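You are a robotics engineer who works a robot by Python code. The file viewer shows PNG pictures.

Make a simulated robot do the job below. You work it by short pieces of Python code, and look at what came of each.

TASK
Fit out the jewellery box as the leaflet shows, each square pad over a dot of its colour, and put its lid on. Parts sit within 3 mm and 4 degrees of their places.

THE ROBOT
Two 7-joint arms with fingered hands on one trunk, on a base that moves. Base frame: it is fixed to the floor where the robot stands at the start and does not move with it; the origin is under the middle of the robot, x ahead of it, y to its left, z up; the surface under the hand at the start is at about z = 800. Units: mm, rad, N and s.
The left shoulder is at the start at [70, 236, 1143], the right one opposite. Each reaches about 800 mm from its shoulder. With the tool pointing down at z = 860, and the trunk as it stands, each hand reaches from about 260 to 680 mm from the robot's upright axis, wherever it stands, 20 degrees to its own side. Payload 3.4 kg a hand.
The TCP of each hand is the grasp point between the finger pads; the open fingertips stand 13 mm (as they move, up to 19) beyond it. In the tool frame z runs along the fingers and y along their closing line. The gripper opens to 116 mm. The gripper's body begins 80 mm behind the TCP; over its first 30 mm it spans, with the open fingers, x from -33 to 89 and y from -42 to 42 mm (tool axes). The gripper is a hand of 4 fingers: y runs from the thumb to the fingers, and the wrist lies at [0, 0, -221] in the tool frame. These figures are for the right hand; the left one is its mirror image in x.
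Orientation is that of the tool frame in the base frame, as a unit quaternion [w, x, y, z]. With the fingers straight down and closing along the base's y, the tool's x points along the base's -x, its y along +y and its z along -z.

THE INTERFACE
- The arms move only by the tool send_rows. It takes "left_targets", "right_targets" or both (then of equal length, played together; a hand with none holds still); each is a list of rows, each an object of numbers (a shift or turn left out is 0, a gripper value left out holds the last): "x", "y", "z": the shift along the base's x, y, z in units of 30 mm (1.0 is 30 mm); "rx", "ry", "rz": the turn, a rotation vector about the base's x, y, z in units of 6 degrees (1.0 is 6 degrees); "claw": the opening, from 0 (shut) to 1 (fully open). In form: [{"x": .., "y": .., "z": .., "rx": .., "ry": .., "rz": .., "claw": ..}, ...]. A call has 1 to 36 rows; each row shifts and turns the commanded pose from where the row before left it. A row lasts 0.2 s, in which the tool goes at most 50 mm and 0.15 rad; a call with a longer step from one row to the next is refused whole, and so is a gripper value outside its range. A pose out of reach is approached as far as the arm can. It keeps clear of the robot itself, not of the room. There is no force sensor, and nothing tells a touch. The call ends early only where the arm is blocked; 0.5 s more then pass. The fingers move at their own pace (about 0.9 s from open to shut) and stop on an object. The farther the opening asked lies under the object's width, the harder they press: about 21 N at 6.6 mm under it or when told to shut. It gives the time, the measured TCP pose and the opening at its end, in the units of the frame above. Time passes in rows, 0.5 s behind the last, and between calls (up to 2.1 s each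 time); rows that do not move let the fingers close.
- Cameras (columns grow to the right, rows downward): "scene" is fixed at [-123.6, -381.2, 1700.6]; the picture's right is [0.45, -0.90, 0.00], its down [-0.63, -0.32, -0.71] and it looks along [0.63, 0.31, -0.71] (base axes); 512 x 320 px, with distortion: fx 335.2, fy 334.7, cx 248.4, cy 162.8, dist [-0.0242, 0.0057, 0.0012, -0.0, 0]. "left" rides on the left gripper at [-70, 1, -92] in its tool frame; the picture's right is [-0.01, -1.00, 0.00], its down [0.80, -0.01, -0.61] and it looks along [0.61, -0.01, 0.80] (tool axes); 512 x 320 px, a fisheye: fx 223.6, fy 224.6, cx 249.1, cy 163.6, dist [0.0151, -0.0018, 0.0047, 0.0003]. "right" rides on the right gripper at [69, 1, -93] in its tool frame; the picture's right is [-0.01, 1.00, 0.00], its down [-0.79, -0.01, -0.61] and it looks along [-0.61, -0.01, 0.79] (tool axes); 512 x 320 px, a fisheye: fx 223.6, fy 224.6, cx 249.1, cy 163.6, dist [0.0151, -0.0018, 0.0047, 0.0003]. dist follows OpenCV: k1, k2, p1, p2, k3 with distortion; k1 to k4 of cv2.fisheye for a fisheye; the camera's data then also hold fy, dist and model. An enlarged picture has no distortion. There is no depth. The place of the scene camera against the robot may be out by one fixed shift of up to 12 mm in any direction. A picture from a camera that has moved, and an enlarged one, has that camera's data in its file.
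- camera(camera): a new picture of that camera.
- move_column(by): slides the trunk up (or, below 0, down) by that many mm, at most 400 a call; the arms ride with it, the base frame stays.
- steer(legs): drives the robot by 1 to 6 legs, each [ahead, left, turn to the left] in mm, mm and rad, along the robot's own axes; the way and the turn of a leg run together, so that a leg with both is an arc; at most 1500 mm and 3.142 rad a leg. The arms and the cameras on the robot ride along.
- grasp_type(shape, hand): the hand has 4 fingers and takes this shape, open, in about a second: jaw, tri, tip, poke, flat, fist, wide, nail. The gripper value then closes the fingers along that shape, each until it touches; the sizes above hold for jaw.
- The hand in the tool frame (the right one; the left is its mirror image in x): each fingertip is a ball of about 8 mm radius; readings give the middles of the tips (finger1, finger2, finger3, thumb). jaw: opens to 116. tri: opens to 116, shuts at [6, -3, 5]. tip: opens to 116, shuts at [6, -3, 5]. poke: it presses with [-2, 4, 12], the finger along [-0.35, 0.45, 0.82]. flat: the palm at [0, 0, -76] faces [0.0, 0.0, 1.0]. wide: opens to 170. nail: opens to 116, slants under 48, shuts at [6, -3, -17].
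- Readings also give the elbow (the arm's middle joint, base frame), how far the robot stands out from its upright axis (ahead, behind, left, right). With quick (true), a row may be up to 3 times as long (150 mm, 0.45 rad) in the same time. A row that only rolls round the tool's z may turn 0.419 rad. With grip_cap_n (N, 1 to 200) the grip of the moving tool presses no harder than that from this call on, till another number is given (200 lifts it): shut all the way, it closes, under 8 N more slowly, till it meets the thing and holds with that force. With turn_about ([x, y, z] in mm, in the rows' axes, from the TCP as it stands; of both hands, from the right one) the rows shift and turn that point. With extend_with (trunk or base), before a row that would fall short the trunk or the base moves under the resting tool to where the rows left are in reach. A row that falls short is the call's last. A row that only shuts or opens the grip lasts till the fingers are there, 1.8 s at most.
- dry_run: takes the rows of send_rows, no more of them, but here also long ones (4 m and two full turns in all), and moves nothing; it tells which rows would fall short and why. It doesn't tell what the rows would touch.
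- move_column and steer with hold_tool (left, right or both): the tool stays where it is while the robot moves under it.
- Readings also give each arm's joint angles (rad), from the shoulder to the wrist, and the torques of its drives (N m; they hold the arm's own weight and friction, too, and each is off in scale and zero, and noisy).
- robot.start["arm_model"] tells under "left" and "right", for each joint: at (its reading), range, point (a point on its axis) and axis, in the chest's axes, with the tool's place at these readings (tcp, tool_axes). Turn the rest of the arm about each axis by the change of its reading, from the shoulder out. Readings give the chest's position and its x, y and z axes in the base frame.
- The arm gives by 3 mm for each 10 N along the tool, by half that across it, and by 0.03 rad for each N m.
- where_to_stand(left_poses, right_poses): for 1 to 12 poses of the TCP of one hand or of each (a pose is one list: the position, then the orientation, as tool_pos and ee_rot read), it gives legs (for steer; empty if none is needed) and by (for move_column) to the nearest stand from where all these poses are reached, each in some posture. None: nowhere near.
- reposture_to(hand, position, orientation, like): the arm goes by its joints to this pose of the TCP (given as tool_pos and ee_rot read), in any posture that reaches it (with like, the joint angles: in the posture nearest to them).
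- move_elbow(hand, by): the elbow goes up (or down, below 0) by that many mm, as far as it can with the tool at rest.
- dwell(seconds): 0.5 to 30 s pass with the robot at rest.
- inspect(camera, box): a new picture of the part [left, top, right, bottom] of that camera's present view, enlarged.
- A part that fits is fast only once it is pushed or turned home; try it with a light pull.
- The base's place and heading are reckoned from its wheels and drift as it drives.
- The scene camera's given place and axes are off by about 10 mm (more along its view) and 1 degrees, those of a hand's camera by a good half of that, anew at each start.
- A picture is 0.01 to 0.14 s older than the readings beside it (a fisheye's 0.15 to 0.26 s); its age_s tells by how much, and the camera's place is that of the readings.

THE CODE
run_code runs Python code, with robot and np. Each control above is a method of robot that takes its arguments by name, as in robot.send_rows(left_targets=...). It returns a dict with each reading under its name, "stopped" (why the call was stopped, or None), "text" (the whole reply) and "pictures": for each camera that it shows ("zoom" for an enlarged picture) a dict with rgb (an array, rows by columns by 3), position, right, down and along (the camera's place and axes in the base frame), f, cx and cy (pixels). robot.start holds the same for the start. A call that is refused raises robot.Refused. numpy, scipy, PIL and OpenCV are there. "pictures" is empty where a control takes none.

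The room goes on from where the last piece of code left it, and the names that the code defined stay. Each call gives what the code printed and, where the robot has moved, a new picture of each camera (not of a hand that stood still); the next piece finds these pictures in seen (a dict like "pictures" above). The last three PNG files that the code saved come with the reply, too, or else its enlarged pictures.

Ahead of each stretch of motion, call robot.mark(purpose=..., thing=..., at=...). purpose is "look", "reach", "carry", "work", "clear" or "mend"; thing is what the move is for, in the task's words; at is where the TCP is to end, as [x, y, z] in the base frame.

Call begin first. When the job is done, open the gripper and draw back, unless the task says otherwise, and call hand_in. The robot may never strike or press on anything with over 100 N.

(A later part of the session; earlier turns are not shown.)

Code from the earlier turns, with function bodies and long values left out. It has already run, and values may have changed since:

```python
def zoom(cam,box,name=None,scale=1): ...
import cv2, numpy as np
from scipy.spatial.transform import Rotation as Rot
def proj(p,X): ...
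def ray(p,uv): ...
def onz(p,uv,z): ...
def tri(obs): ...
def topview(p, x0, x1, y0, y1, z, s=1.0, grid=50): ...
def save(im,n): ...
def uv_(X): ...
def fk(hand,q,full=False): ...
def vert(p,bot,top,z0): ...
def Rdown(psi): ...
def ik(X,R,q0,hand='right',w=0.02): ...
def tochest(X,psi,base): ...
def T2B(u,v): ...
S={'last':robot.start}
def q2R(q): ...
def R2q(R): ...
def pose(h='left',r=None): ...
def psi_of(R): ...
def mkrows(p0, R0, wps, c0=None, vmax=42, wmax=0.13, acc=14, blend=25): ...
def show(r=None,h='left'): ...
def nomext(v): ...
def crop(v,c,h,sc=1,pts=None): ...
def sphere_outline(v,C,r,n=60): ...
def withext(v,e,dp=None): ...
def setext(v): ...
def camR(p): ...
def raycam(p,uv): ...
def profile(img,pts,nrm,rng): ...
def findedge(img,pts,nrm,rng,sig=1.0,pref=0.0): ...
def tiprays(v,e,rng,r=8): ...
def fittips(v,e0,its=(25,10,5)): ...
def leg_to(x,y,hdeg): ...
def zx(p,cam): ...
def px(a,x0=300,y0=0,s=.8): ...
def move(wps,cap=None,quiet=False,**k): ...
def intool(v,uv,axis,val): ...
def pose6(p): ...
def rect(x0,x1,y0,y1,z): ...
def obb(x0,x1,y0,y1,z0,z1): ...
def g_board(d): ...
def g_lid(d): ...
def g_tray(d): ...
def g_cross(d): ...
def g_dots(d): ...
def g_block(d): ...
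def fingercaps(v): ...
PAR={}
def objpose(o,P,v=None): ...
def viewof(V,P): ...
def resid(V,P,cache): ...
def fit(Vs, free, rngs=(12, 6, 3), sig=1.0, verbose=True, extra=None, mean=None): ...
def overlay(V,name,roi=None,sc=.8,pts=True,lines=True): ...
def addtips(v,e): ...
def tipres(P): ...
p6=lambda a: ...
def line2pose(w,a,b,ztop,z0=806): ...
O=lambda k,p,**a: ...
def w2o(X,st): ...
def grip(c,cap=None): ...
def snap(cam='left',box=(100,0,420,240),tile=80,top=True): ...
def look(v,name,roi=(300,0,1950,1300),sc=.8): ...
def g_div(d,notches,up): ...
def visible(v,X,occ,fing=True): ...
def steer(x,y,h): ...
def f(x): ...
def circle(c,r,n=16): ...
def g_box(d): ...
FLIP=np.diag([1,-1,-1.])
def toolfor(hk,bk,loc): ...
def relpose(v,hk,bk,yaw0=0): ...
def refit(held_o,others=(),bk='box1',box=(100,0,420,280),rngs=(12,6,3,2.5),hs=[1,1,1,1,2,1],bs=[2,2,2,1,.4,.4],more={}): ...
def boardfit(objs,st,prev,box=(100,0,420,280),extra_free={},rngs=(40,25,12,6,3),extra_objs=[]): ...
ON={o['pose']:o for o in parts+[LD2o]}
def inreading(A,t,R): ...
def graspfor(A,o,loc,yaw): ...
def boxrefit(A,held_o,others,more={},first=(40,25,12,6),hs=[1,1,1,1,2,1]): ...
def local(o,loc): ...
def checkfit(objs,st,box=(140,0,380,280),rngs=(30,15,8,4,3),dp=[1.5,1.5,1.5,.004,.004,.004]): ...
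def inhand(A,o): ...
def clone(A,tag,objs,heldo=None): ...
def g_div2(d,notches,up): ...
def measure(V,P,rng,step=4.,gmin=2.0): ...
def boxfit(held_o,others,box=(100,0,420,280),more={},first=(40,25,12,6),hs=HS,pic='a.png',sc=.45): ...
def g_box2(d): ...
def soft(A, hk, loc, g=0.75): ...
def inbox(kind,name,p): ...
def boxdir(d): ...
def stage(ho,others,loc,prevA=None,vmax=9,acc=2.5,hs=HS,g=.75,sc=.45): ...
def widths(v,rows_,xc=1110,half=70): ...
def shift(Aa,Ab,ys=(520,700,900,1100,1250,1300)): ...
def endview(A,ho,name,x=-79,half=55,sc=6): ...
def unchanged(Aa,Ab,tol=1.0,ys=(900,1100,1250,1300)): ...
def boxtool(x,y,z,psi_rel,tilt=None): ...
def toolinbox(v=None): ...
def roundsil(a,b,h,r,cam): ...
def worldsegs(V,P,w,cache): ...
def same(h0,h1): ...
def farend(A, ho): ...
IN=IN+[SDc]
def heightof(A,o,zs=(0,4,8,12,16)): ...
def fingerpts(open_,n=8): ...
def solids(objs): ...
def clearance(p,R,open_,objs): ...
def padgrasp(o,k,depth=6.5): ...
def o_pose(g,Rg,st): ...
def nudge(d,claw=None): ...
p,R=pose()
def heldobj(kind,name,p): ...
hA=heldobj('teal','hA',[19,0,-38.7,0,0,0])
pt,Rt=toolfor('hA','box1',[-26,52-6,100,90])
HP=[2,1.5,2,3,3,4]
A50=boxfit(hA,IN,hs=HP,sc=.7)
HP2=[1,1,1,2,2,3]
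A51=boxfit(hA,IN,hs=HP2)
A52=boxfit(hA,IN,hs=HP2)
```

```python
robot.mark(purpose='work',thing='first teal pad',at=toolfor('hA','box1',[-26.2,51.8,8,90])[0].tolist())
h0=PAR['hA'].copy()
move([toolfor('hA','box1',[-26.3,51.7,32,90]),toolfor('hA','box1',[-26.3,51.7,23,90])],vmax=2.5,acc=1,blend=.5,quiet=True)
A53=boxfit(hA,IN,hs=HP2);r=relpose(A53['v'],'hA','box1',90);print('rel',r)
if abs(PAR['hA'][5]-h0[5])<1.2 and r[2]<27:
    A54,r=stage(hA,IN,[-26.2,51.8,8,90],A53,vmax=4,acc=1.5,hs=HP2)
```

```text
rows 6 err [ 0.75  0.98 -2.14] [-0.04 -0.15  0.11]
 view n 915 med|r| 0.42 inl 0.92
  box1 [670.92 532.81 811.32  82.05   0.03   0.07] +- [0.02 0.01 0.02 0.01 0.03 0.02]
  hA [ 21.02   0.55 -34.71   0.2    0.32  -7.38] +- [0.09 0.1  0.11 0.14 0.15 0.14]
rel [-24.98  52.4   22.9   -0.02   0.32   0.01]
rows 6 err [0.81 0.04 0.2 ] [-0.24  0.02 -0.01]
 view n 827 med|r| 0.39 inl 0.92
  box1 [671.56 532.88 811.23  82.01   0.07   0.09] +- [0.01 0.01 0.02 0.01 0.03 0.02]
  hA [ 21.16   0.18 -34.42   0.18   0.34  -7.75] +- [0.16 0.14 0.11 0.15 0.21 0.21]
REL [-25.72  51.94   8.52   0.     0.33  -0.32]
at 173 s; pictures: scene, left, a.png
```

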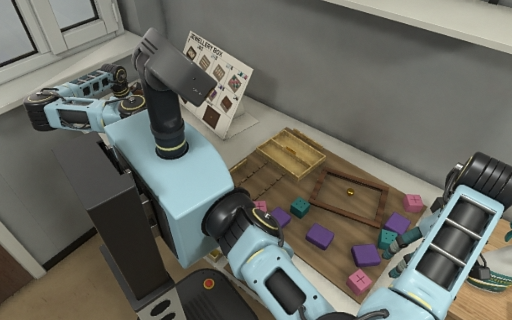

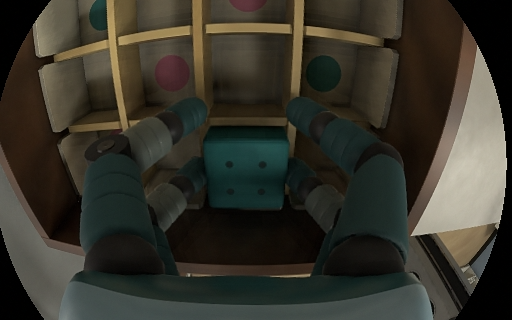

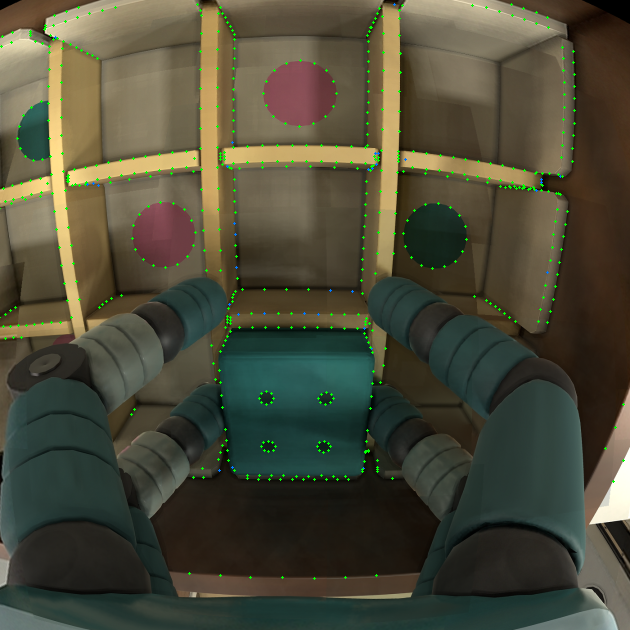

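```python
qA=inbox('teal','qA',[-26,52,0,0,0,0]);PS=[1,1,2,2,2,2]
robot.mark(purpose='clear',thing='first teal pad',at=[655,500,965])
grip(54/116)
p,R=pose()
move([(p+boxdir([0,-2,30]),R),(p+boxdir([5,-15,120]),Rdown(176))],vmax=28,acc=8,blend=12,quiet=True)
IN=IN+[qA]
A55=boxfit(None,IN,more=dict(qA=PS),sc=.5)
g,Rg=o_pose(*padgrasp(ON['pB'],2),'st4')
robot.mark(purpose='reach',thing='first pink pad',at=g.tolist())
move([([655,280,965],Rdown(188),56/116),([590,20,935],Rdown(203)),(g+[0,0,40],Rg)],blend=50,acc=10,quiet=True)
def hoverfit(n,st,box=(100,0,420,280)):
    A=checkfit([o if k!=n else dict(o,occ=True) for k,o in ON.items()],st,box=box,rngs=(40,25,12,6,3));A['objs']=list(ON.values())
    fit([A],{n:[2,2,0,3],A['dp']:[1,1,1.5,.004,.004,.004]},rngs=(14,8,5,3));print('in hand',inhand(A,ON[n]));return A
A56=hoverfit('pB','st4');overlay(A56,'b.png',roi=(450,0,1850,1400),sc=.5,lines=False)
```

```text
grip 51.0 [[-18.9, 35.2, 3.8], [19.7, 30.1, 4.4], [19.4, -28.9, 3.6], [-17.9, -34.5, 5.4]] [633.  512.5 856.7]
rows 7 err [-0.95 -1.27  0.8 ] [-0.   -0.11 -0.13]
 view n 1200 med|r| 0.26 inl 0.94
  box1 [670.18 532.42 815.45  81.88   0.37   0.29] +- [0.03 0.02 0.04 0.01 0.04 0.04]
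  qA [-25.85  51.55   0.68  -0.66  -0.58   0.37] +- [0.35 0.43 0.5  0.27 0.5  0.53]
rows 20 err [ 1.76  0.89 -0.07] [ 0.16  0.28 -0.08]
 view n 360 med|r| 0.42 inl 0.94
  dp_72 [-0.92 -1.12  1.9   0.06 -0.07  0.15] +- [0.08 0.07 0.07 0.01 0.04 0.01]
 view n 437 med|r| 0.40 inl 0.96
  pB [ 478.49 -115.62  805.3    30.88] +- [0.07 0.08 0.   0.16]
  dp_72 [-0.94 -1.11  1.9   0.06 -0.08  0.15] +- [0.08 0.07 0.07 0.01 0.04 0.01]
in hand [ 19.53  -0.42 -80.86 179.94  -0.29  -0.06]
at 181 s; pictures: scene, left, a.png, b.png
```

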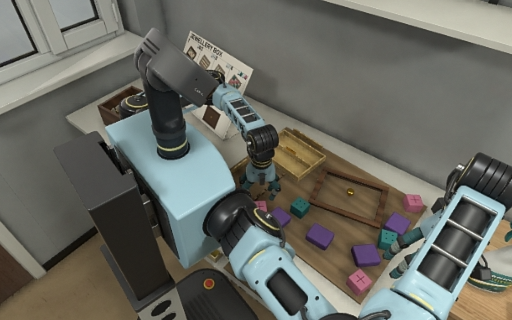

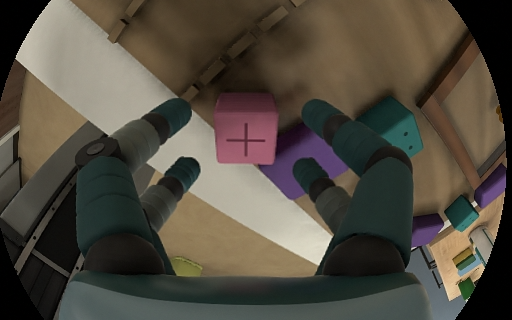

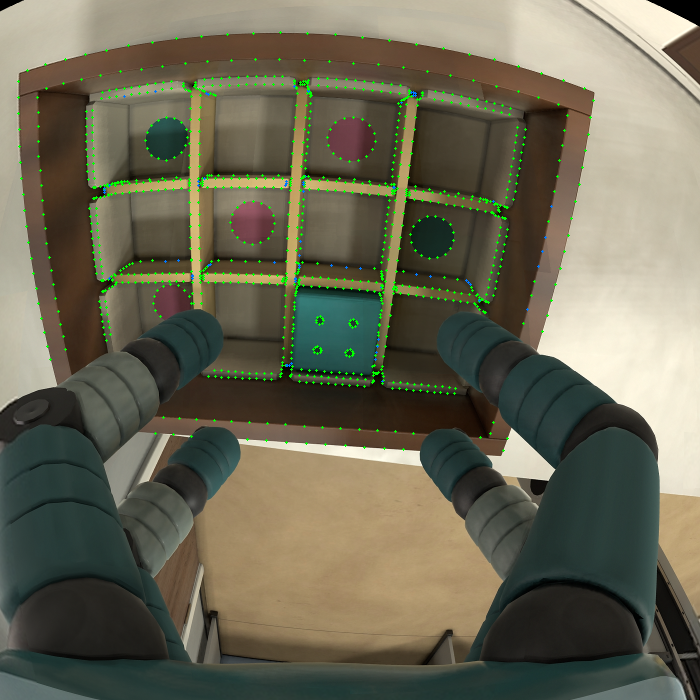

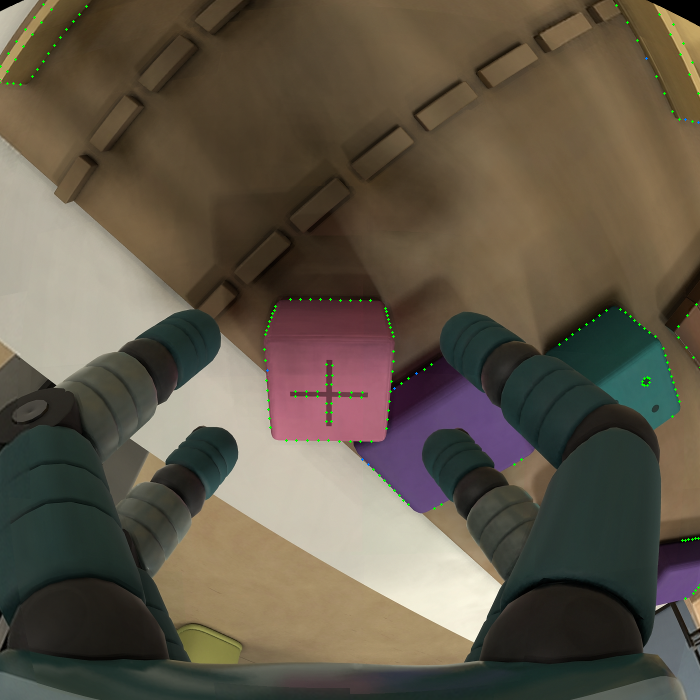

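```python
g,Rg=inreading(A56,*padgrasp(ON['pB'],2));g=g+[0,0,-1.5]
move([(g+[0,0,22],Rg),(g,Rg)],vmax=14,acc=6,blend=6,quiet=True)
grip(39/116,cap=12)
p,R=pose()
hB=heldobj('pink','hB',[19,0,-38.5,0,0,0]);del ON['pB']
pt,Rt=toolfor('hB','box1',[26,0,62,180]);print(pt,psi_of(Rt))
robot.mark(purpose='carry',thing='first pink pad',at=toolfor('hB','box1',[26,0,8,180])[0].tolist())
move([(p+[0,0,60],R),([600,20,960],Rdown(222)),([665,280,982],Rdown(245)),(pt+[-3,-40,66],Rt),(pt+[0,0,35],Rt),(pt,Rt)],blend=25,acc=8,quiet=True)
A57=boxfit(hB,IN,hs=HP,sc=.6);print('rel',relpose(A57['v'],'hB','box1',180))
```

```text
rows 5 err [-2.2   0.57 -1.06] [-0.08 -0.    0.17]
grip 40.2 [[-18.9, 26.3, 3.8], [18.9, 29.2, 5.3], [18.8, -30.1, 5.3], [-18.4, -27.1, 4.0]] [ 493.7 -105.3  844.1]
[677.25 577.38 915.72] 261.8758527080472
rows 25 err [ 0.65  0.02 -0.32] [ 0.33 -0.17  0.1 ]
 view n 690 med|r| 0.31 inl 0.90
  box1 [670.33 533.69 812.19  81.99  -0.1   -0.01] +- [0.02 0.02 0.03 0.01 0.04 0.02]
  hB [ 19.22   0.44 -35.4    0.1    0.07  -3.78] +- [0.11 0.13 0.15 0.23 0.2  0.23]
rel [25.16 -1.81 67.78  0.1  -0.28 -3.72]
at 189 s; pictures: scene, left, a.png
```

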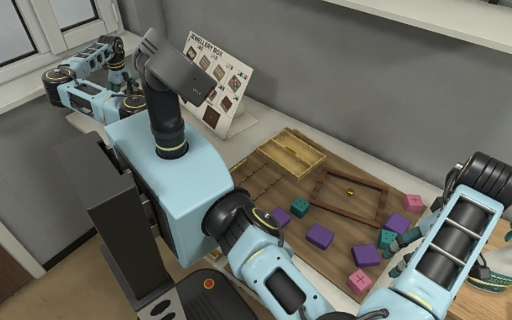

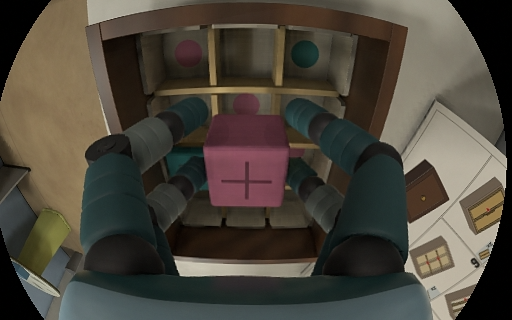

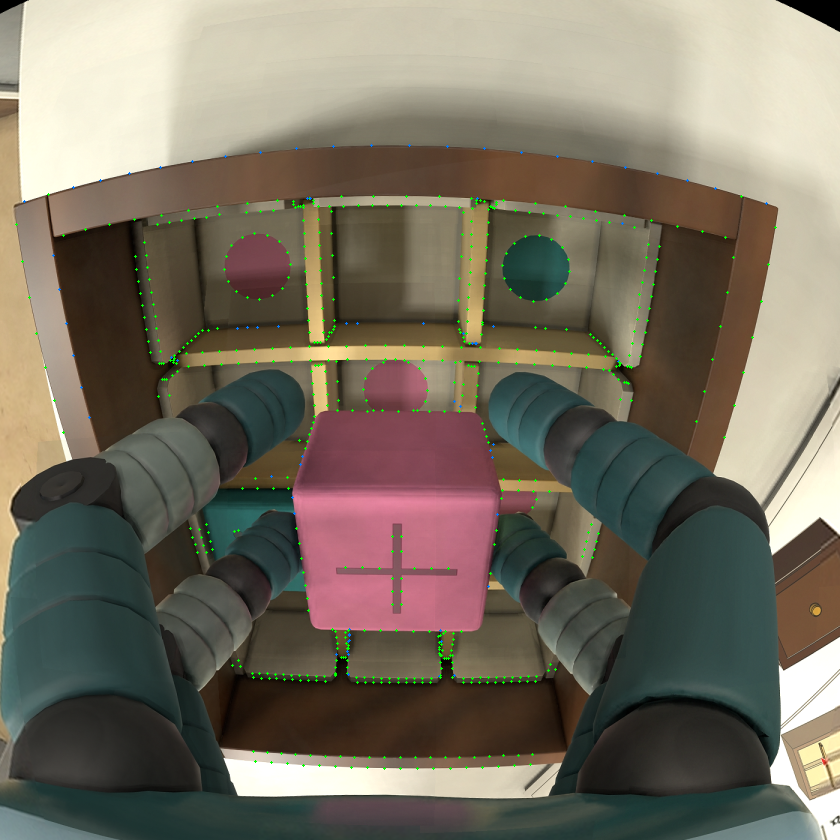

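```python
def padin(ho,c,yaw,A0=None):
    hk=ho['pose'];A,r=stage(ho,IN,[c[0],c[1],33,yaw],None,hs=HP2) if A0 is None else A0
    if max(abs(r[0]-c[0]),abs(r[1]-c[1]))>2.2 or np.abs(r[3:]).max()>2 or r[2]>37: return A,r,False
    h0=PAR[hk].copy();l=soft(A,hk,[c[0],c[1],min(r[2]-.7,32),yaw],.8);l2=l.copy();l2[2]=23
    move([toolfor(hk,'box1',l),toolfor(hk,'box1',l2)],vmax=2.5,acc=1,blend=.5,quiet=True)
    A=boxfit(ho,IN,hs=HP2);r=relpose(A['v'],hk,'box1',yaw);print('REL',r)
    if abs(PAR[hk][5]-h0[5])>1.5 or r[2]>27: return A,r,False
    zr=max(30+8+4.8+PAR[hk][2]+1.0,2);print('release at',zr)
    A,r=stage(ho,IN,[c[0],c[1],zr,yaw],A,vmax=4,acc=1.5,hs=HP2);return A,r,r[2]<zr+3.5
robot.mark(purpose='work',thing='first pink pad',at=toolfor('hB','box1',[26,0,8,180])[0].tolist())
A58,r,ok=padin(hB,(25.9,-.15),180);print(ok)
```

```text
rows 6 err [-0.55 -0.77  0.81] [-0.46 -0.08 -0.01]
 view n 709 med|r| 0.35 inl 0.89
  box1 [670.05 532.72 812.35  81.94  -0.26   0.17] +- [0.02 0.02 0.03 0.01 0.04 0.02]
  hB [ 19.1    0.54 -35.44  -0.03  -0.07  -3.9 ] +- [0.1  0.12 0.14 0.21 0.19 0.22]
REL [25.81 -0.11 33.84 -0.08 -0.16 -0.39]
rows 6 err [1.24 0.85 2.15] [ 0.43  0.04 -0.06]
 view n 695 med|r| 0.54 inl 0.88
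  box1 [671.12 533.48 813.77  81.94  -0.13   0.12] +- [0.02 0.02 0.03 0.01 0.04 0.02]
  hB [ 19.93   0.07 -35.67  -0.29  -0.25  -4.43] +- [0.19 0.14 0.14 0.23 0.21 0.28]
REL [25.47  0.3  23.3  -0.36 -0.2  -0.23]
release at 8.134926467238621
rows 6 err [-1.82 -0.55 -0.19] [-0.15  0.17 -0.27]
 view n 628 med|r| 0.70 inl 0.85
  box1 [669.86 532.83 813.49  81.87  -0.15   0.16] +- [0.02 0.02 0.03 0.01 0.04 0.02]
  hB [ 20.61   0.38 -36.12  -0.33   0.22  -4.95] +- [0.22 0.19 0.14 0.22 0.29 0.3 ]
REL [25.05  0.42  7.78 -0.32  0.24 -0.72]
True
at 195 s; pictures: scene, left, a.png
```

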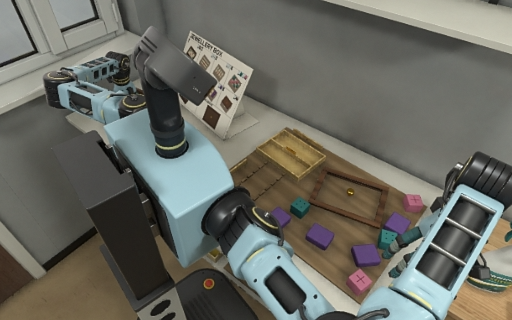

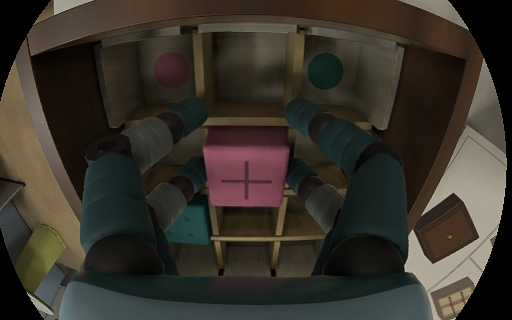

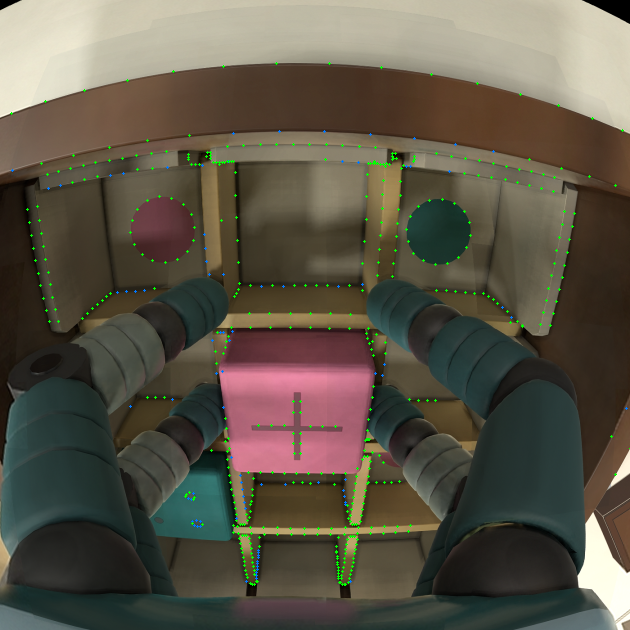

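```python
qB=inbox('pink','qB',[26,0,0,0,0,0])
robot.mark(purpose='clear',thing='first pink pad',at=[670,530,965])
grip(54/116)
p,R=pose()
move([(p+boxdir([0,0,35]),R),(p+boxdir([-25,0,120]),Rdown(256))],vmax=28,acc=8,blend=12,quiet=True)
IN=IN+[qB]
A59=boxfit(None,IN,more=dict(qA=PS,qB=PS),sc=.5)
g,Rg=o_pose(*padgrasp(ON['pC'],2),'st4')
robot.mark(purpose='reach',thing='second teal pad',at=g.tolist())
move([([665,280,965],Rdown(225),57/116),([630,-20,940],Rdown(190)),(g+[0,0,40],Rg)],blend=50,acc=10,quiet=True)
A60=hoverfit('pC','st4');overlay(A60,'b.png',roi=(450,0,1850,1400),sc=.5,lines=False)
```

```text
grip 51.1 [[-18.7, 34.7, 4.3], [18.5, 28.2, 4.0], [18.4, -29.6, 4.5], [-18.0, -35.3, 3.8]] [674.8 575.7 858.7]
rows 7 err [ 0.53 -0.05 -3.6 ] [ 0.05 -0.25  0.51]
 view n 1144 med|r| 0.44 inl 0.90
  box1 [671.04 532.41 813.29  81.92  -0.22   0.11] +- [0.03 0.03 0.05 0.01 0.05 0.03]
  qA [-25.7   51.79  -0.03  -0.34  -0.5   -0.1 ] +- [0.65 0.4  0.79 0.31 0.52 0.54]
  qB [25.76  0.33  0.18  0.52  0.02 -0.57] +- [0.32 0.27 0.46 0.26 0.43 0.51]
rows 23 err [-1.64 -0.69  1.63] [ 0.16  0.32 -0.24]
 view n 469 med|r| 0.55 inl 0.91
  dp_75 [-0.1  -0.31  1.14  0.08 -0.14  0.11] +- [0.06 0.05 0.05 0.02 0.03 0.01]
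 view n 553 med|r| 0.46 inl 0.91
  pC [ 545.11 -228.42  805.3   -16.67] +- [0.06 0.05 0.   0.15]
  dp_75 [-0.08 -0.27  1.1   0.07 -0.14  0.11] +- [0.05 0.05 0.05 0.02 0.03 0.01]
in hand [  17.45   -1.    -81.81 -179.92   -0.17   -0.24]
at 204 s; pictures: scene, left, a.png, b.png
```

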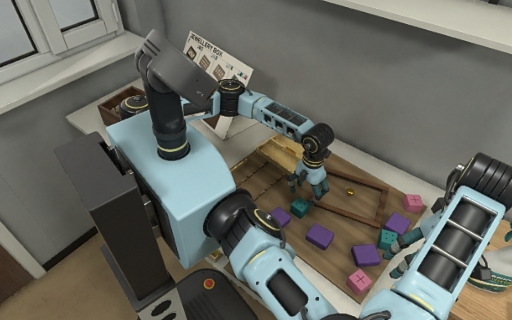

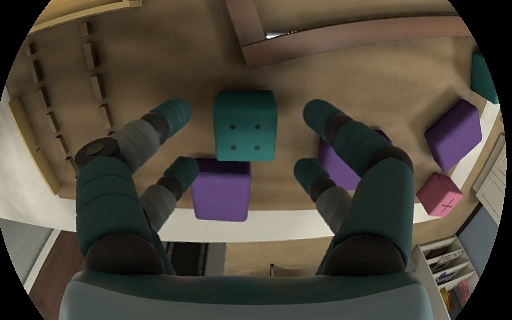

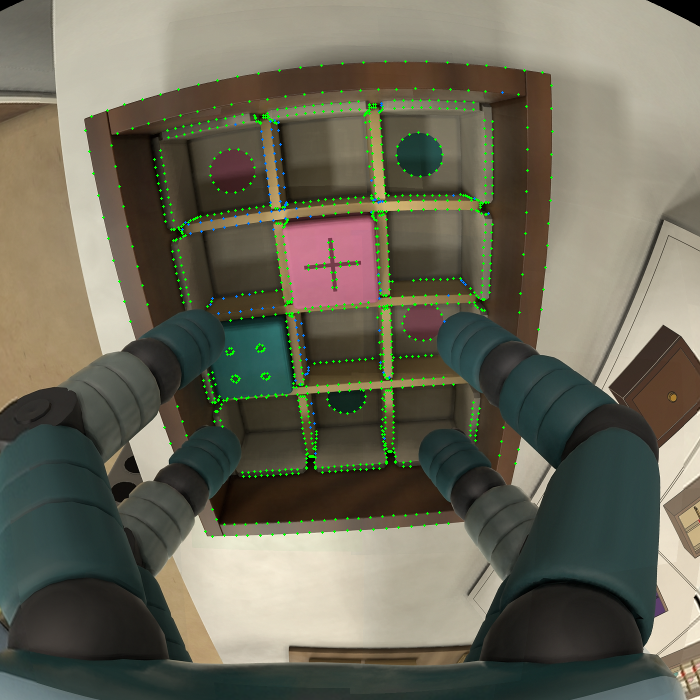

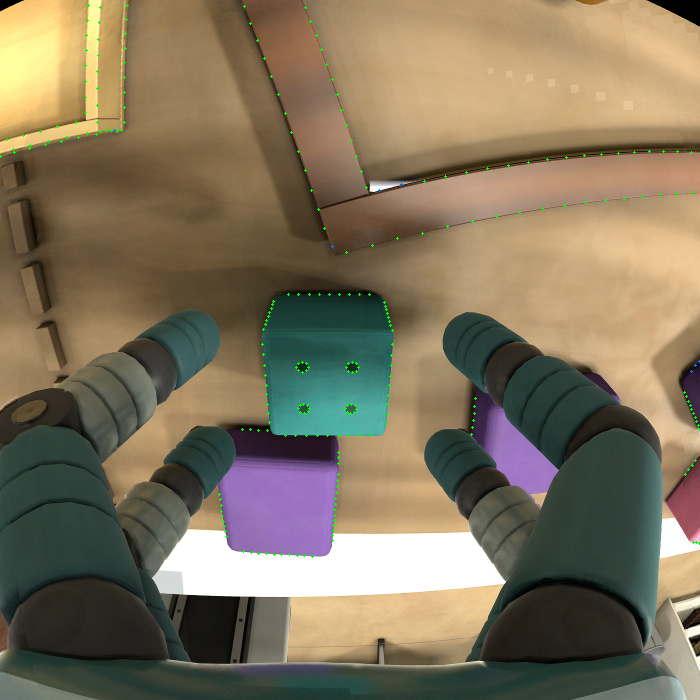

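```python
DV=[.5,.5,1,.3,1.5,.7]
fit([A59],dict(box1=[1,1,1,.3,.3,.3],LDa=DV,LDb=DV,SDa=DV,SDb=DV,SDc=DV),rngs=(6,4,3))
g,Rg=inreading(A60,*padgrasp(ON['pC'],2));g=g+[0,0,-1]
move([(g+[0,0,22],Rg),(g,Rg)],vmax=14,acc=6,blend=6,quiet=True)
grip(39/116,cap=12)
p,R=pose()
hC=heldobj('teal','hC',[19,0,-37.5,0,0,0]);del ON['pC']
pt,Rt=toolfor('hC','box1',[-70,0,62,180]);print(pt,psi_of(Rt))
robot.mark(purpose='carry',thing='second teal pad',at=toolfor('hC','box1',[-78,0,8,180])[0].tolist())
move([(p+[0,0,60],R),([635,0,965],Rdown(195)),([665,280,982],Rdown(240)),(pt+[0,-15,66],Rt),(pt+[0,0,40],Rt),(pt,Rt)],blend=20,acc=8,quiet=True)
A61=boxfit(hC,IN,hs=HP,sc=.6);print('rel',relpose(A61['v'],'hC','box1',180))
```

```text
view n 1128 med|r| 0.21 inl 0.95
  box1 [671.06 532.39 813.24  81.91  -0.21   0.13] +- [0.03 0.03 0.05 0.01 0.05 0.04]
  LDa [  0.01 -26.6    0.05   0.1   -1.02   0.08] +- [0.12 0.13 0.27 0.04 0.25 0.17]
  LDb [-0.   26.26 -0.02 -0.07  0.24 -0.12] +- [0.12 0.13 0.25 0.04 0.25 0.16]
  SDa [52.01 -0.25 -0.36 89.94  0.01  0.25] +- [0.27 0.12 0.35 0.12 0.54 0.64]
  SDb [-52.12   0.42   0.27  89.94   0.01  -0.14] +- [0.31 0.22 0.61 0.24 0.33 0.44]
  SDc [-0.77 -0.67  0.99 89.97  1.57 -0.04] +- [0.25 0.3  0.77 0.19 0.27 0.55]
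rows 5 err [ 2.1  -0.53 -0.67] [ 0.04 -0.37 -0.08]
grip 39.3 [[-19.0, 27.5, 4.3], [19.1, 30.0, 5.3], [18.6, -29.7, 6.4], [-17.7, -27.2, 5.0]] [ 566.7 -234.2  846.1]
[663.55 482.17 912.85] 261.91200646877326
rows 25 err [-0.55  1.63  1.05] [ 0.13 -0.13 -0.1 ]
 view n 886 med|r| 0.41 inl 0.92
  box1 [669.97 533.73 811.81  82.05  -0.15   0.  ] +- [0.02 0.02 0.03 0.01 0.04 0.03]
  hC [ 20.1    0.2  -36.6    0.15  -0.23   0.74] +- [0.1  0.11 0.11 0.16 0.18 0.15]
rel [-70.5   -0.51  65.48  -0.08  -0.06   0.77]
at 213 s; pictures: scene, left, a.png
```

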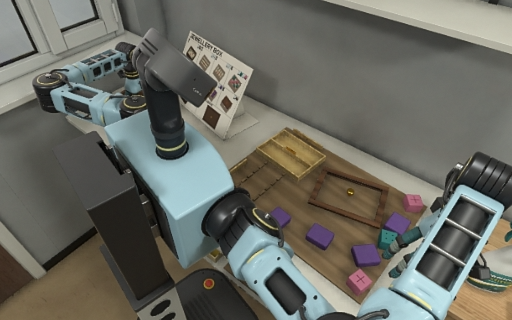

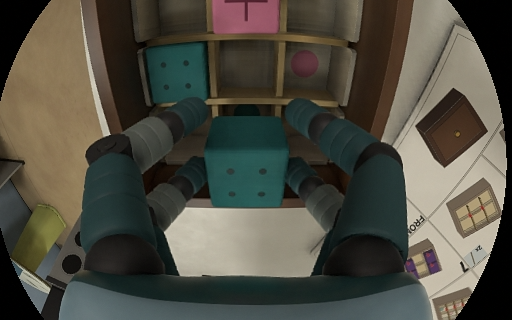

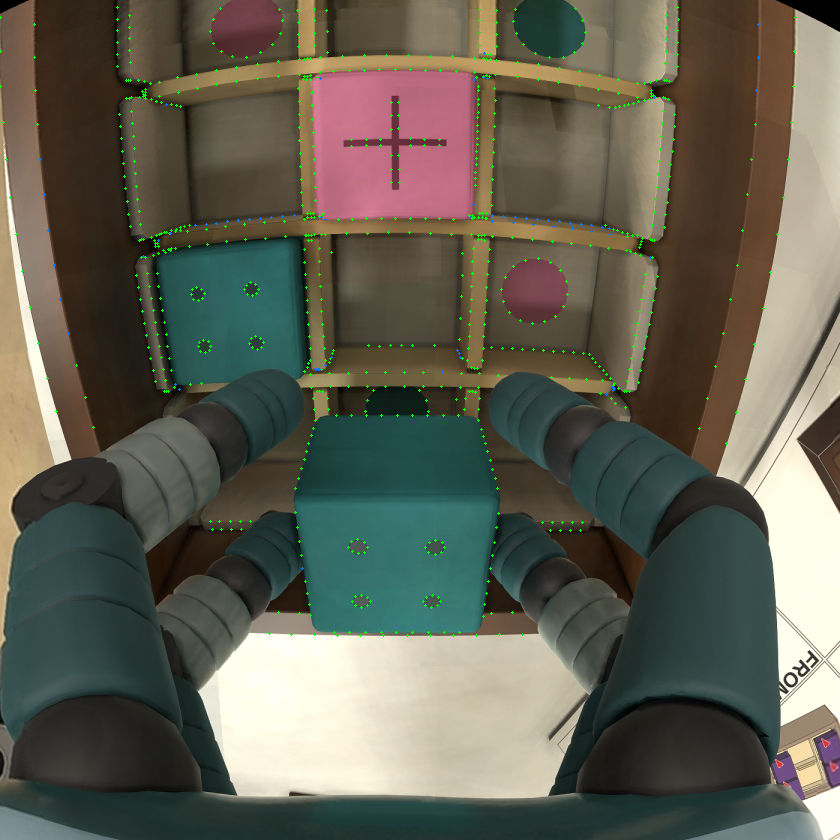

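```python
def padin(ho,c,yaw,inward=(0,0),zr=None):
    hk=ho['pose'];c=np.array(c,float);ci=c+inward
    move([toolfor(hk,'box1',[*(ci+np.array(inward)*.5),50,yaw]),toolfor(hk,'box1',[*ci,33.5,yaw])],vmax=8,acc=3,blend=3,quiet=True)
    A=boxfit(ho,IN,hs=HP2);r=relpose(A['v'],hk,'box1',yaw);print('REL',r)
    if np.abs(r[:2]-c).max()>3.6 or np.abs(r[3:]).max()>2 or r[2]>38 or r[2]<30.5: return A,r,False
    h0=PAR[hk].copy();l=soft(A,hk,[c[0],c[1],max(min(r[2]-.7,32),31),yaw],.8);l2=l.copy();l2[2]=23 if zr is None else zr
    move([toolfor(hk,'box1',l),toolfor(hk,'box1',l2)],vmax=2.5,acc=1,blend=.5,quiet=True)
    A=boxfit(ho,IN,hs=HP2);r=relpose(A['v'],hk,'box1',yaw);print('REL',r)
    if abs(PAR[hk][5]-h0[5])>1.5 or r[2]>27: return A,r,False
    if zr is not None: return A,r,True
    zr=max(30+8+4.8+PAR[hk][2]+1.0,2);print('release at',zr)
    A,r=stage(ho,IN,[c[0],c[1],zr,yaw],A,vmax=4,acc=1.5,hs=HP2);return A,r,r[2]<zr+3.5
robot.mark(purpose='work',thing='second teal pad',at=toolfor('hC','box1',[-78,0,19,180])[0].tolist())
A62,r,ok=padin(hC,(-78.0,0),180,inward=(2,0),zr=19);print(ok)
```

```text
rows 6 err [-0.23 -1.3   0.35] [0.13 0.16 0.4 ]
 view n 777 med|r| 0.53 inl 0.90
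  box1 [670.08 533.41 812.96  82.    -0.22  -0.09] +- [0.02 0.02 0.03 0.01 0.03 0.03]
  hC [ 20.05   0.19 -36.59   0.14  -0.05   0.85] +- [0.1  0.11 0.1  0.16 0.17 0.15]
REL [-76.85   0.07  32.8    0.43  -0.08   0.13]
rows 8 err [ 1.92  1.05 -0.76] [-0.46  0.   -0.23]
 view n 693 med|r| 0.56 inl 0.81
  box1 [671.08 534.37 811.38  81.94  -0.03   0.07] +- [0.02 0.02 0.02 0.01 0.03 0.03]
  hC [ 19.82   0.3  -36.9    0.19   0.08   1.33] +- [0.16 0.11 0.11 0.17 0.18 0.19]
REL [-77.67  -0.97  19.44  -0.03   0.37   0.21]
True
at 217 s; pictures: scene, left, a.png
```

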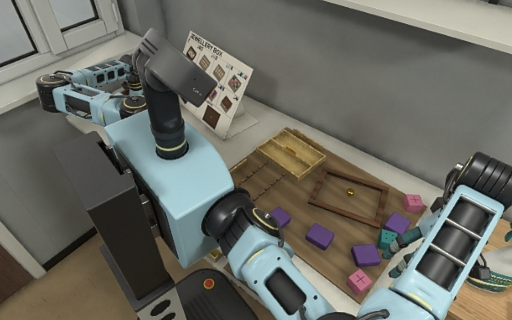

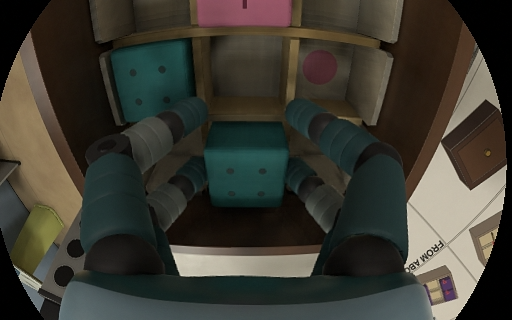

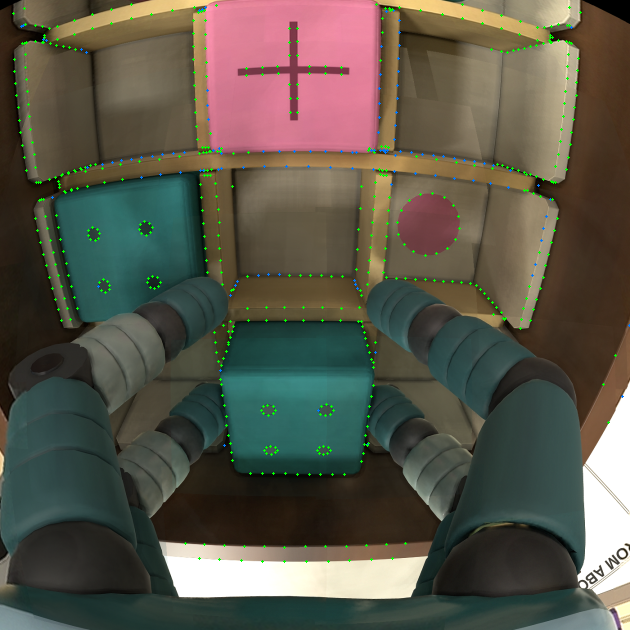

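```python
qC=inbox('teal','qC',[-78,0,0,0,0,0])
robot.mark(purpose='clear',thing='second teal pad',at=[655,480,975])
grip(53/116)
p,R=pose()
move([(p+boxdir([2,0,35]),R),(p+boxdir([5,10,115]),Rdown(255))],vmax=28,acc=8,blend=12,quiet=True)
IN=IN+[qC]
A63=boxfit(None,IN,more=dict(qC=PS,LDa=DV,LDb=DV,SDa=DV,SDb=DV,SDc=DV),sc=.5)
def padgrasp(o,k,depth=6.5,lean=0):
    t,R=objpose(o,PAR);Rg=R@Rot.from_euler('z',90*k,degrees=True).as_matrix()@Rot.from_euler('y',lean,degrees=True).as_matrix()@FLIP
    return t+[0,0,41-depth]-Rg@np.array([19,0,4.7]),Rg
for n,k,l in (('pE',2,4),('pE',3,4),('pD',0,6),('pD',2,6),('pD',1,6)):
    g,Rg=padgrasp(ON[n],k,6,l);print(n,k,round(psi_of(Rg)),clearance(g,Rg,56,[o for m,o in ON.items() if m!=n]),Rg[:,0])
if abs(PAR['qC'][2])<2:
    g,Rg=o_pose(*padgrasp(ON['pE'],2,6,4),'st3')
    robot.mark(purpose='reach',thing='second pink pad',at=g.tolist())
    move([([612,408,985],Rdown(245),56/116)],quiet=True)
    steer(225,-2,-76)
```

```text
grip 49.8 [[-19.3, 34.5, 4.8], [19.2, 29.5, 3.9], [18.8, -30.1, 3.7], [-18.1, -34.1, 5.3]] [663.7 477.5 867.3]
rows 7 err [ 0.4  -1.35  1.1 ] [ 0.21 -0.27  0.21]
 view n 1136 med|r| 0.21 inl 0.94
  box1 [671.95 533.05 814.55  81.77  -0.21   0.16] +- [0.03 0.03 0.05 0.01 0.06 0.05]
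  qC [-77.84  -0.34   0.62   0.28   0.07   0.44] +- [0.43 0.35 0.5  0.27 0.54 0.56]
  LDa [  0.03 -26.61  -0.2    0.03  -0.43   0.13] +- [0.13 0.37 0.38 0.05 0.73 0.28]
  LDb [ 0.03 26.22  0.16  0.02  0.19 -0.01] +- [0.13 0.13 0.37 0.05 0.26 0.29]
  SDa [51.99 -0.45 -0.65 89.9   0.22  0.23] +- [0.4  0.13 0.37 0.14 0.78 0.63]
  SDb [-52.24   0.2    0.54  89.88   1.09  -0.2 ] +- [0.14 0.15 0.46 0.16 0.25 0.59]
  SDc [-1.27 -0.31  0.08 89.85  1.98 -0.03] +- [0.07 0.11 0.28 0.06 0.21 0.68]
pE 2 150 {'c3': 3.2} [-0.86  0.5  -0.07]
pE 3 240 {'c3': 3.6} [-0.5  -0.86 -0.07]
pD 0 7 {'c3': 2.1} [ 0.99  0.13 -0.1 ]
pD 2 187 {'c4': 2.0} [-0.99 -0.13 -0.1 ]
pD 1 97 {'c4': 2.1} [-0.13  0.99 -0.1 ]
rows 5 err [ 0.1  3.1 -2.1] [ 0.13  0.22 -0.07]
leg [ 14.51 -17.66  -0.9 ]
left pos [767.7 -61.1 982.7] psi 192.74 tilt [-0.03  0.23] grip 54.6 stopped None
  q [1.543, 2.361, -1.354, 2.232, -1.433, 1.717, -0.136] elbow [638.6, 209.1, 1159.1] base [225.4, 0.2, -1.331] chest z 1146.8 t 224.3
at 224 s; pictures: scene, right, left, a.png
```

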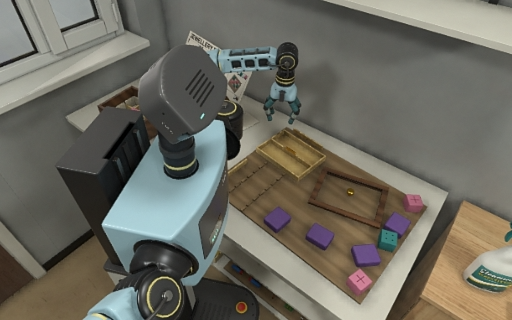

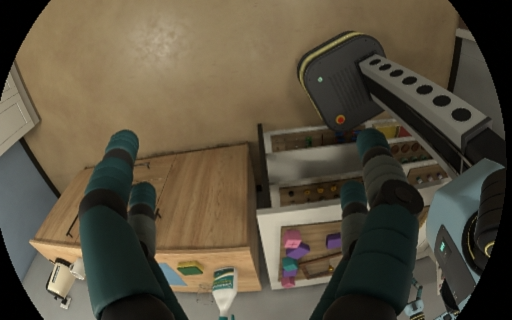

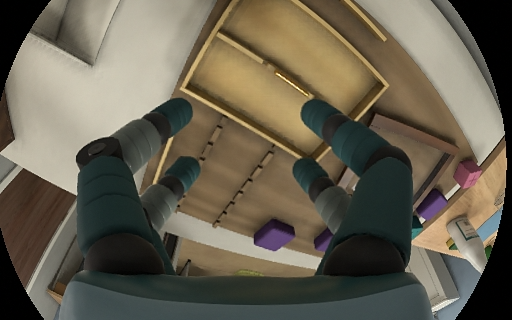

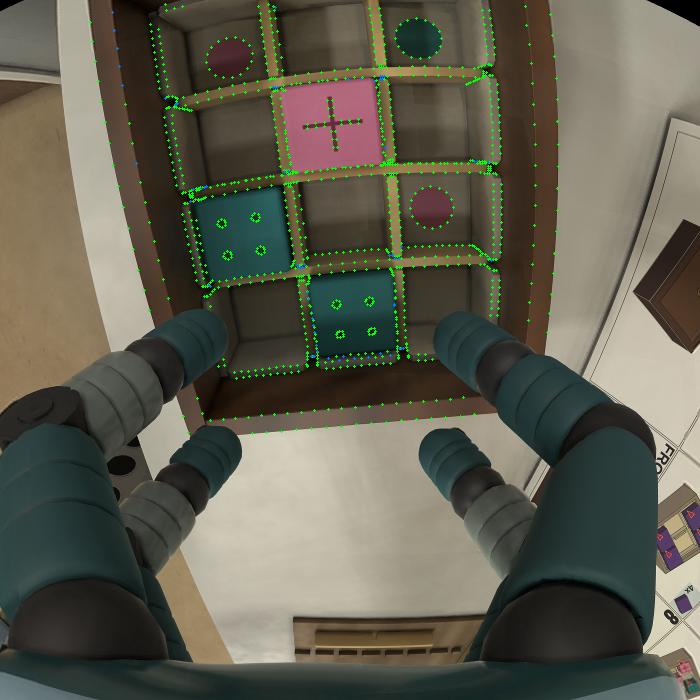

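```python
import inspect as _I
print(g,psi_of(Rg),pose())
print({k:np.round(v,1) for k,v in PAR.items() if k in ('pE','pD','pF','st1','st2','st3','st4','box1','padd','cushd')})
print(ON['pE'])
```

```text
[ 396.5  -469.42  850.58] 149.72329481178065 (array([767.7, -61.1, 982.7]), array([[-0.98, -0.22, -0.  ],
       [-0.22,  0.98,  0.  ],
       [-0.  ,  0.  , -1.  ]]))
{'st1': array([2.1, 4.6, 0.2]), 'pD': array([ 548.9, -503. ,  805.3,    7.3]), 'pE': array([ 381.7, -457.7,  805.3,  -30. ]), 'st2': array([ 3. ,  1. , -0.1]), 'box1': array([671.9, 533. , 814.6,  81.8,  -0.2,   0.2]), 'st3': array([-0.8,  3.1,  0.3]), 'st4': array([ 0.8,  0.2, -0.5]), 'padd': array([45.4,  2.9]), 'cushd': array([69.8, 58.8, 29.2,  7.3]), 'pF': array([ 728.7, -552.9,  805.3,  -67.1])}
{'kind': 'pink', 'pose': 'pE', 'in': 'brd'}
at 224 s; pictures: none, as the robot has not moved
```

```python
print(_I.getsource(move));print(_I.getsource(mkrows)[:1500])
VT=boardfit(list(ON.values()),'st5','st3',box=(60,0,460,300))
overlay(VT,'a.png',roi=(150,0,2100,1450),sc=.6,lines=False)
```

```text
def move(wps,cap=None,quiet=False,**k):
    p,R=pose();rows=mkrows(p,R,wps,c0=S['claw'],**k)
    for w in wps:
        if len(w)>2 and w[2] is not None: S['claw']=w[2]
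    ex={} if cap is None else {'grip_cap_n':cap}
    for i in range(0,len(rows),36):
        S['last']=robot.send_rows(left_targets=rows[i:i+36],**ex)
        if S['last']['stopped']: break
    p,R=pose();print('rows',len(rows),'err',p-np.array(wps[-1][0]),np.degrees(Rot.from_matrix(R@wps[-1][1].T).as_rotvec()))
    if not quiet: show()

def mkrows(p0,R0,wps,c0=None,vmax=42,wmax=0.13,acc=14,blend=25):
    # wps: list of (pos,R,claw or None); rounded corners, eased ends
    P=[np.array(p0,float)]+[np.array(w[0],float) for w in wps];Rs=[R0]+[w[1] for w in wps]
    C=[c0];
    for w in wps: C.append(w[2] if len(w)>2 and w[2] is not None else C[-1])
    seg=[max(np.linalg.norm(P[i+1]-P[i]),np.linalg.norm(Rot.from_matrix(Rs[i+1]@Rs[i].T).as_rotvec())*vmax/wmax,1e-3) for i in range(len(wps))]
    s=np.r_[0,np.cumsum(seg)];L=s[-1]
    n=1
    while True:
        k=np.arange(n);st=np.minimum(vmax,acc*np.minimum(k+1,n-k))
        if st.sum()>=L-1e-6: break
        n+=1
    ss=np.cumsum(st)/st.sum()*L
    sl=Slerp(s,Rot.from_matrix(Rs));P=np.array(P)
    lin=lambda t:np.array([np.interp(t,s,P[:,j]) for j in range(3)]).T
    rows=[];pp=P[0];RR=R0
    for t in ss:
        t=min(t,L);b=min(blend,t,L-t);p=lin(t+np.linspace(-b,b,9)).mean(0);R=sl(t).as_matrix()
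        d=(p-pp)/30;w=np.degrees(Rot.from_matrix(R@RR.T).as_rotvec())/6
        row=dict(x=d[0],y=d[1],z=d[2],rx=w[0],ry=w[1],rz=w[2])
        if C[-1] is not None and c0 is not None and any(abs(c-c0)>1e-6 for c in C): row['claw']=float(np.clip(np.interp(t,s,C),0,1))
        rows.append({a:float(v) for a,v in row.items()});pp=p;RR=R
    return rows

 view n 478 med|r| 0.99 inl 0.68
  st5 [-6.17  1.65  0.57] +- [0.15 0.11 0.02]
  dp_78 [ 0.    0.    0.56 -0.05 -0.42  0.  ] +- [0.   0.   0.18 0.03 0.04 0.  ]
at 224 s; pictures: a.png
```

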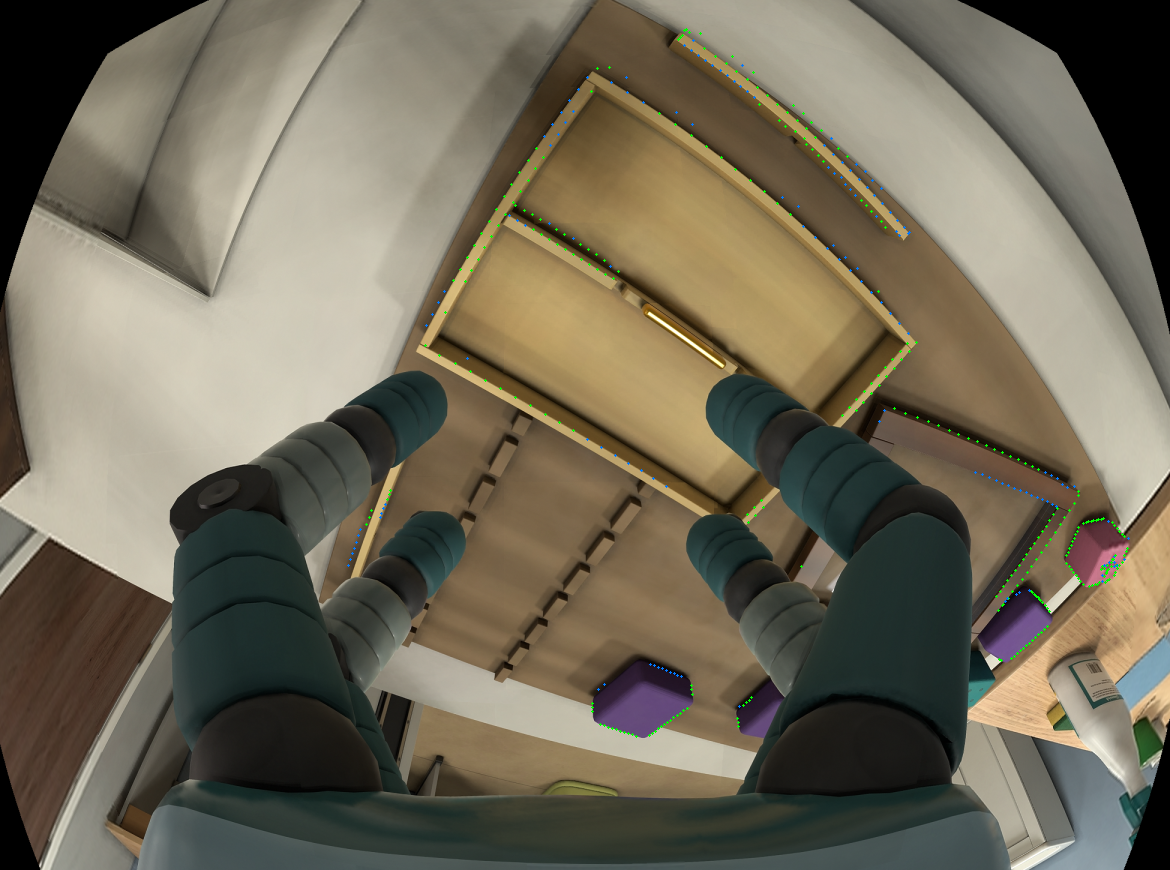

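```python
VT_keep=VT
g,Rg=o_pose(*padgrasp(ON['pE'],2,6,4),'st5')
robot.mark(purpose='reach',thing='second pink pad',at=g.tolist())
move([(g+[25,28,75],Rg),(g+[0,0,40],Rg,55/116)],quiet=True)
A=hoverfit('pE','st5');overlay(A,'a.png',lines=False,sc=.6)
```

```text
rows 16 err [ 0.71 -1.82 -1.08] [-0.02 -0.15  0.08]
 view n 211 med|r| 0.38 inl 0.88
  dp_80 [ 3.32  3.87  1.13  0.17 -0.06 -0.48] +- [0.11 0.07 0.2  0.03 0.07 0.02]
 view n 287 med|r| 0.39 inl 0.92
  pE [ 381.79 -457.92  805.3   -29.8 ] +- [0.1  0.08 0.   0.17]
  dp_80 [ 3.3   3.84  0.87  0.25 -0.08 -0.5 ] +- [0.1  0.07 0.14 0.03 0.06 0.02]
in hand [  26.48    4.52  -79.09 -179.36   -0.27    4.09]
at 228 s; pictures: scene, left, a.png
```

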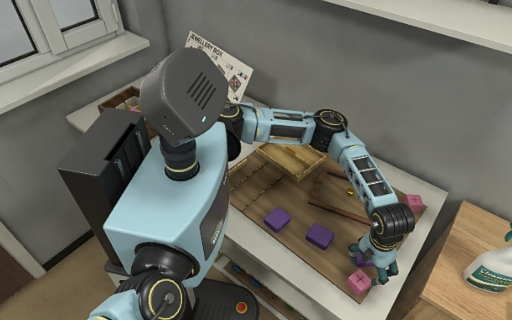

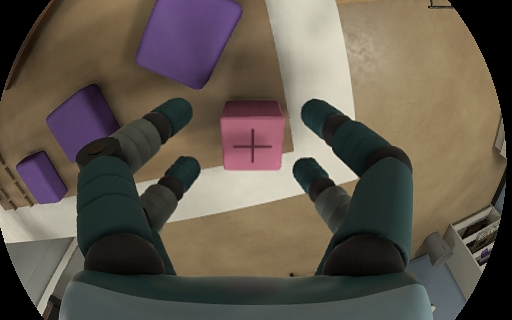

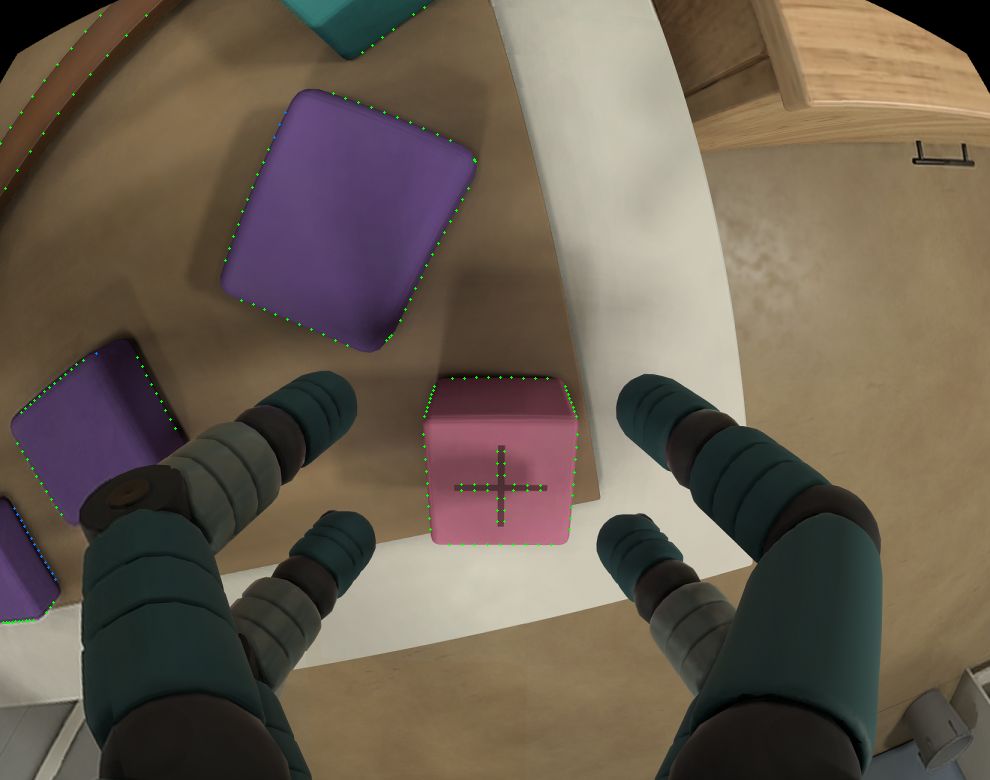

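```python
g,Rg=inreading(A,*padgrasp(ON['pE'],2,6,4));g[2]-=1
print(clearance(*padgrasp(ON['pE'],2,6,4),55,[o for k,o in ON.items() if k!='pE']))
robot.mark(purpose='reach',thing='second pink pad',at=g.tolist())
move([(g+[0,0,22],Rg),(g,Rg)],vmax=14,acc=5,blend=6,quiet=True)
A=hoverfit('pE','st5');overlay(A,'a.png',lines=False,sc=.5)
```

```text
{'c3': 3.3}
rows 5 err [ 0.88 -0.29 -0.13] [ 0.11  0.27 -0.29]
 view n 146 med|r| 0.47 inl 0.95
  dp_81 [ 2.21  3.38  3.12  0.41  0.   -0.3 ] +- [0.1  0.06 0.26 0.03 0.16 0.02]
 view n 222 med|r| 0.45 inl 0.97
  pE [ 381.9  -457.86  805.3   -29.81] +- [0.08 0.08 0.   0.15]
  dp_81 [ 2.31  3.41  3.3   0.42  0.16 -0.3 ] +- [0.08 0.06 0.11 0.03 0.09 0.02]
in hand [  21.39   -0.97  -41.14 -179.91    0.01    3.4 ]
at 230 s; pictures: scene, left, a.png
```

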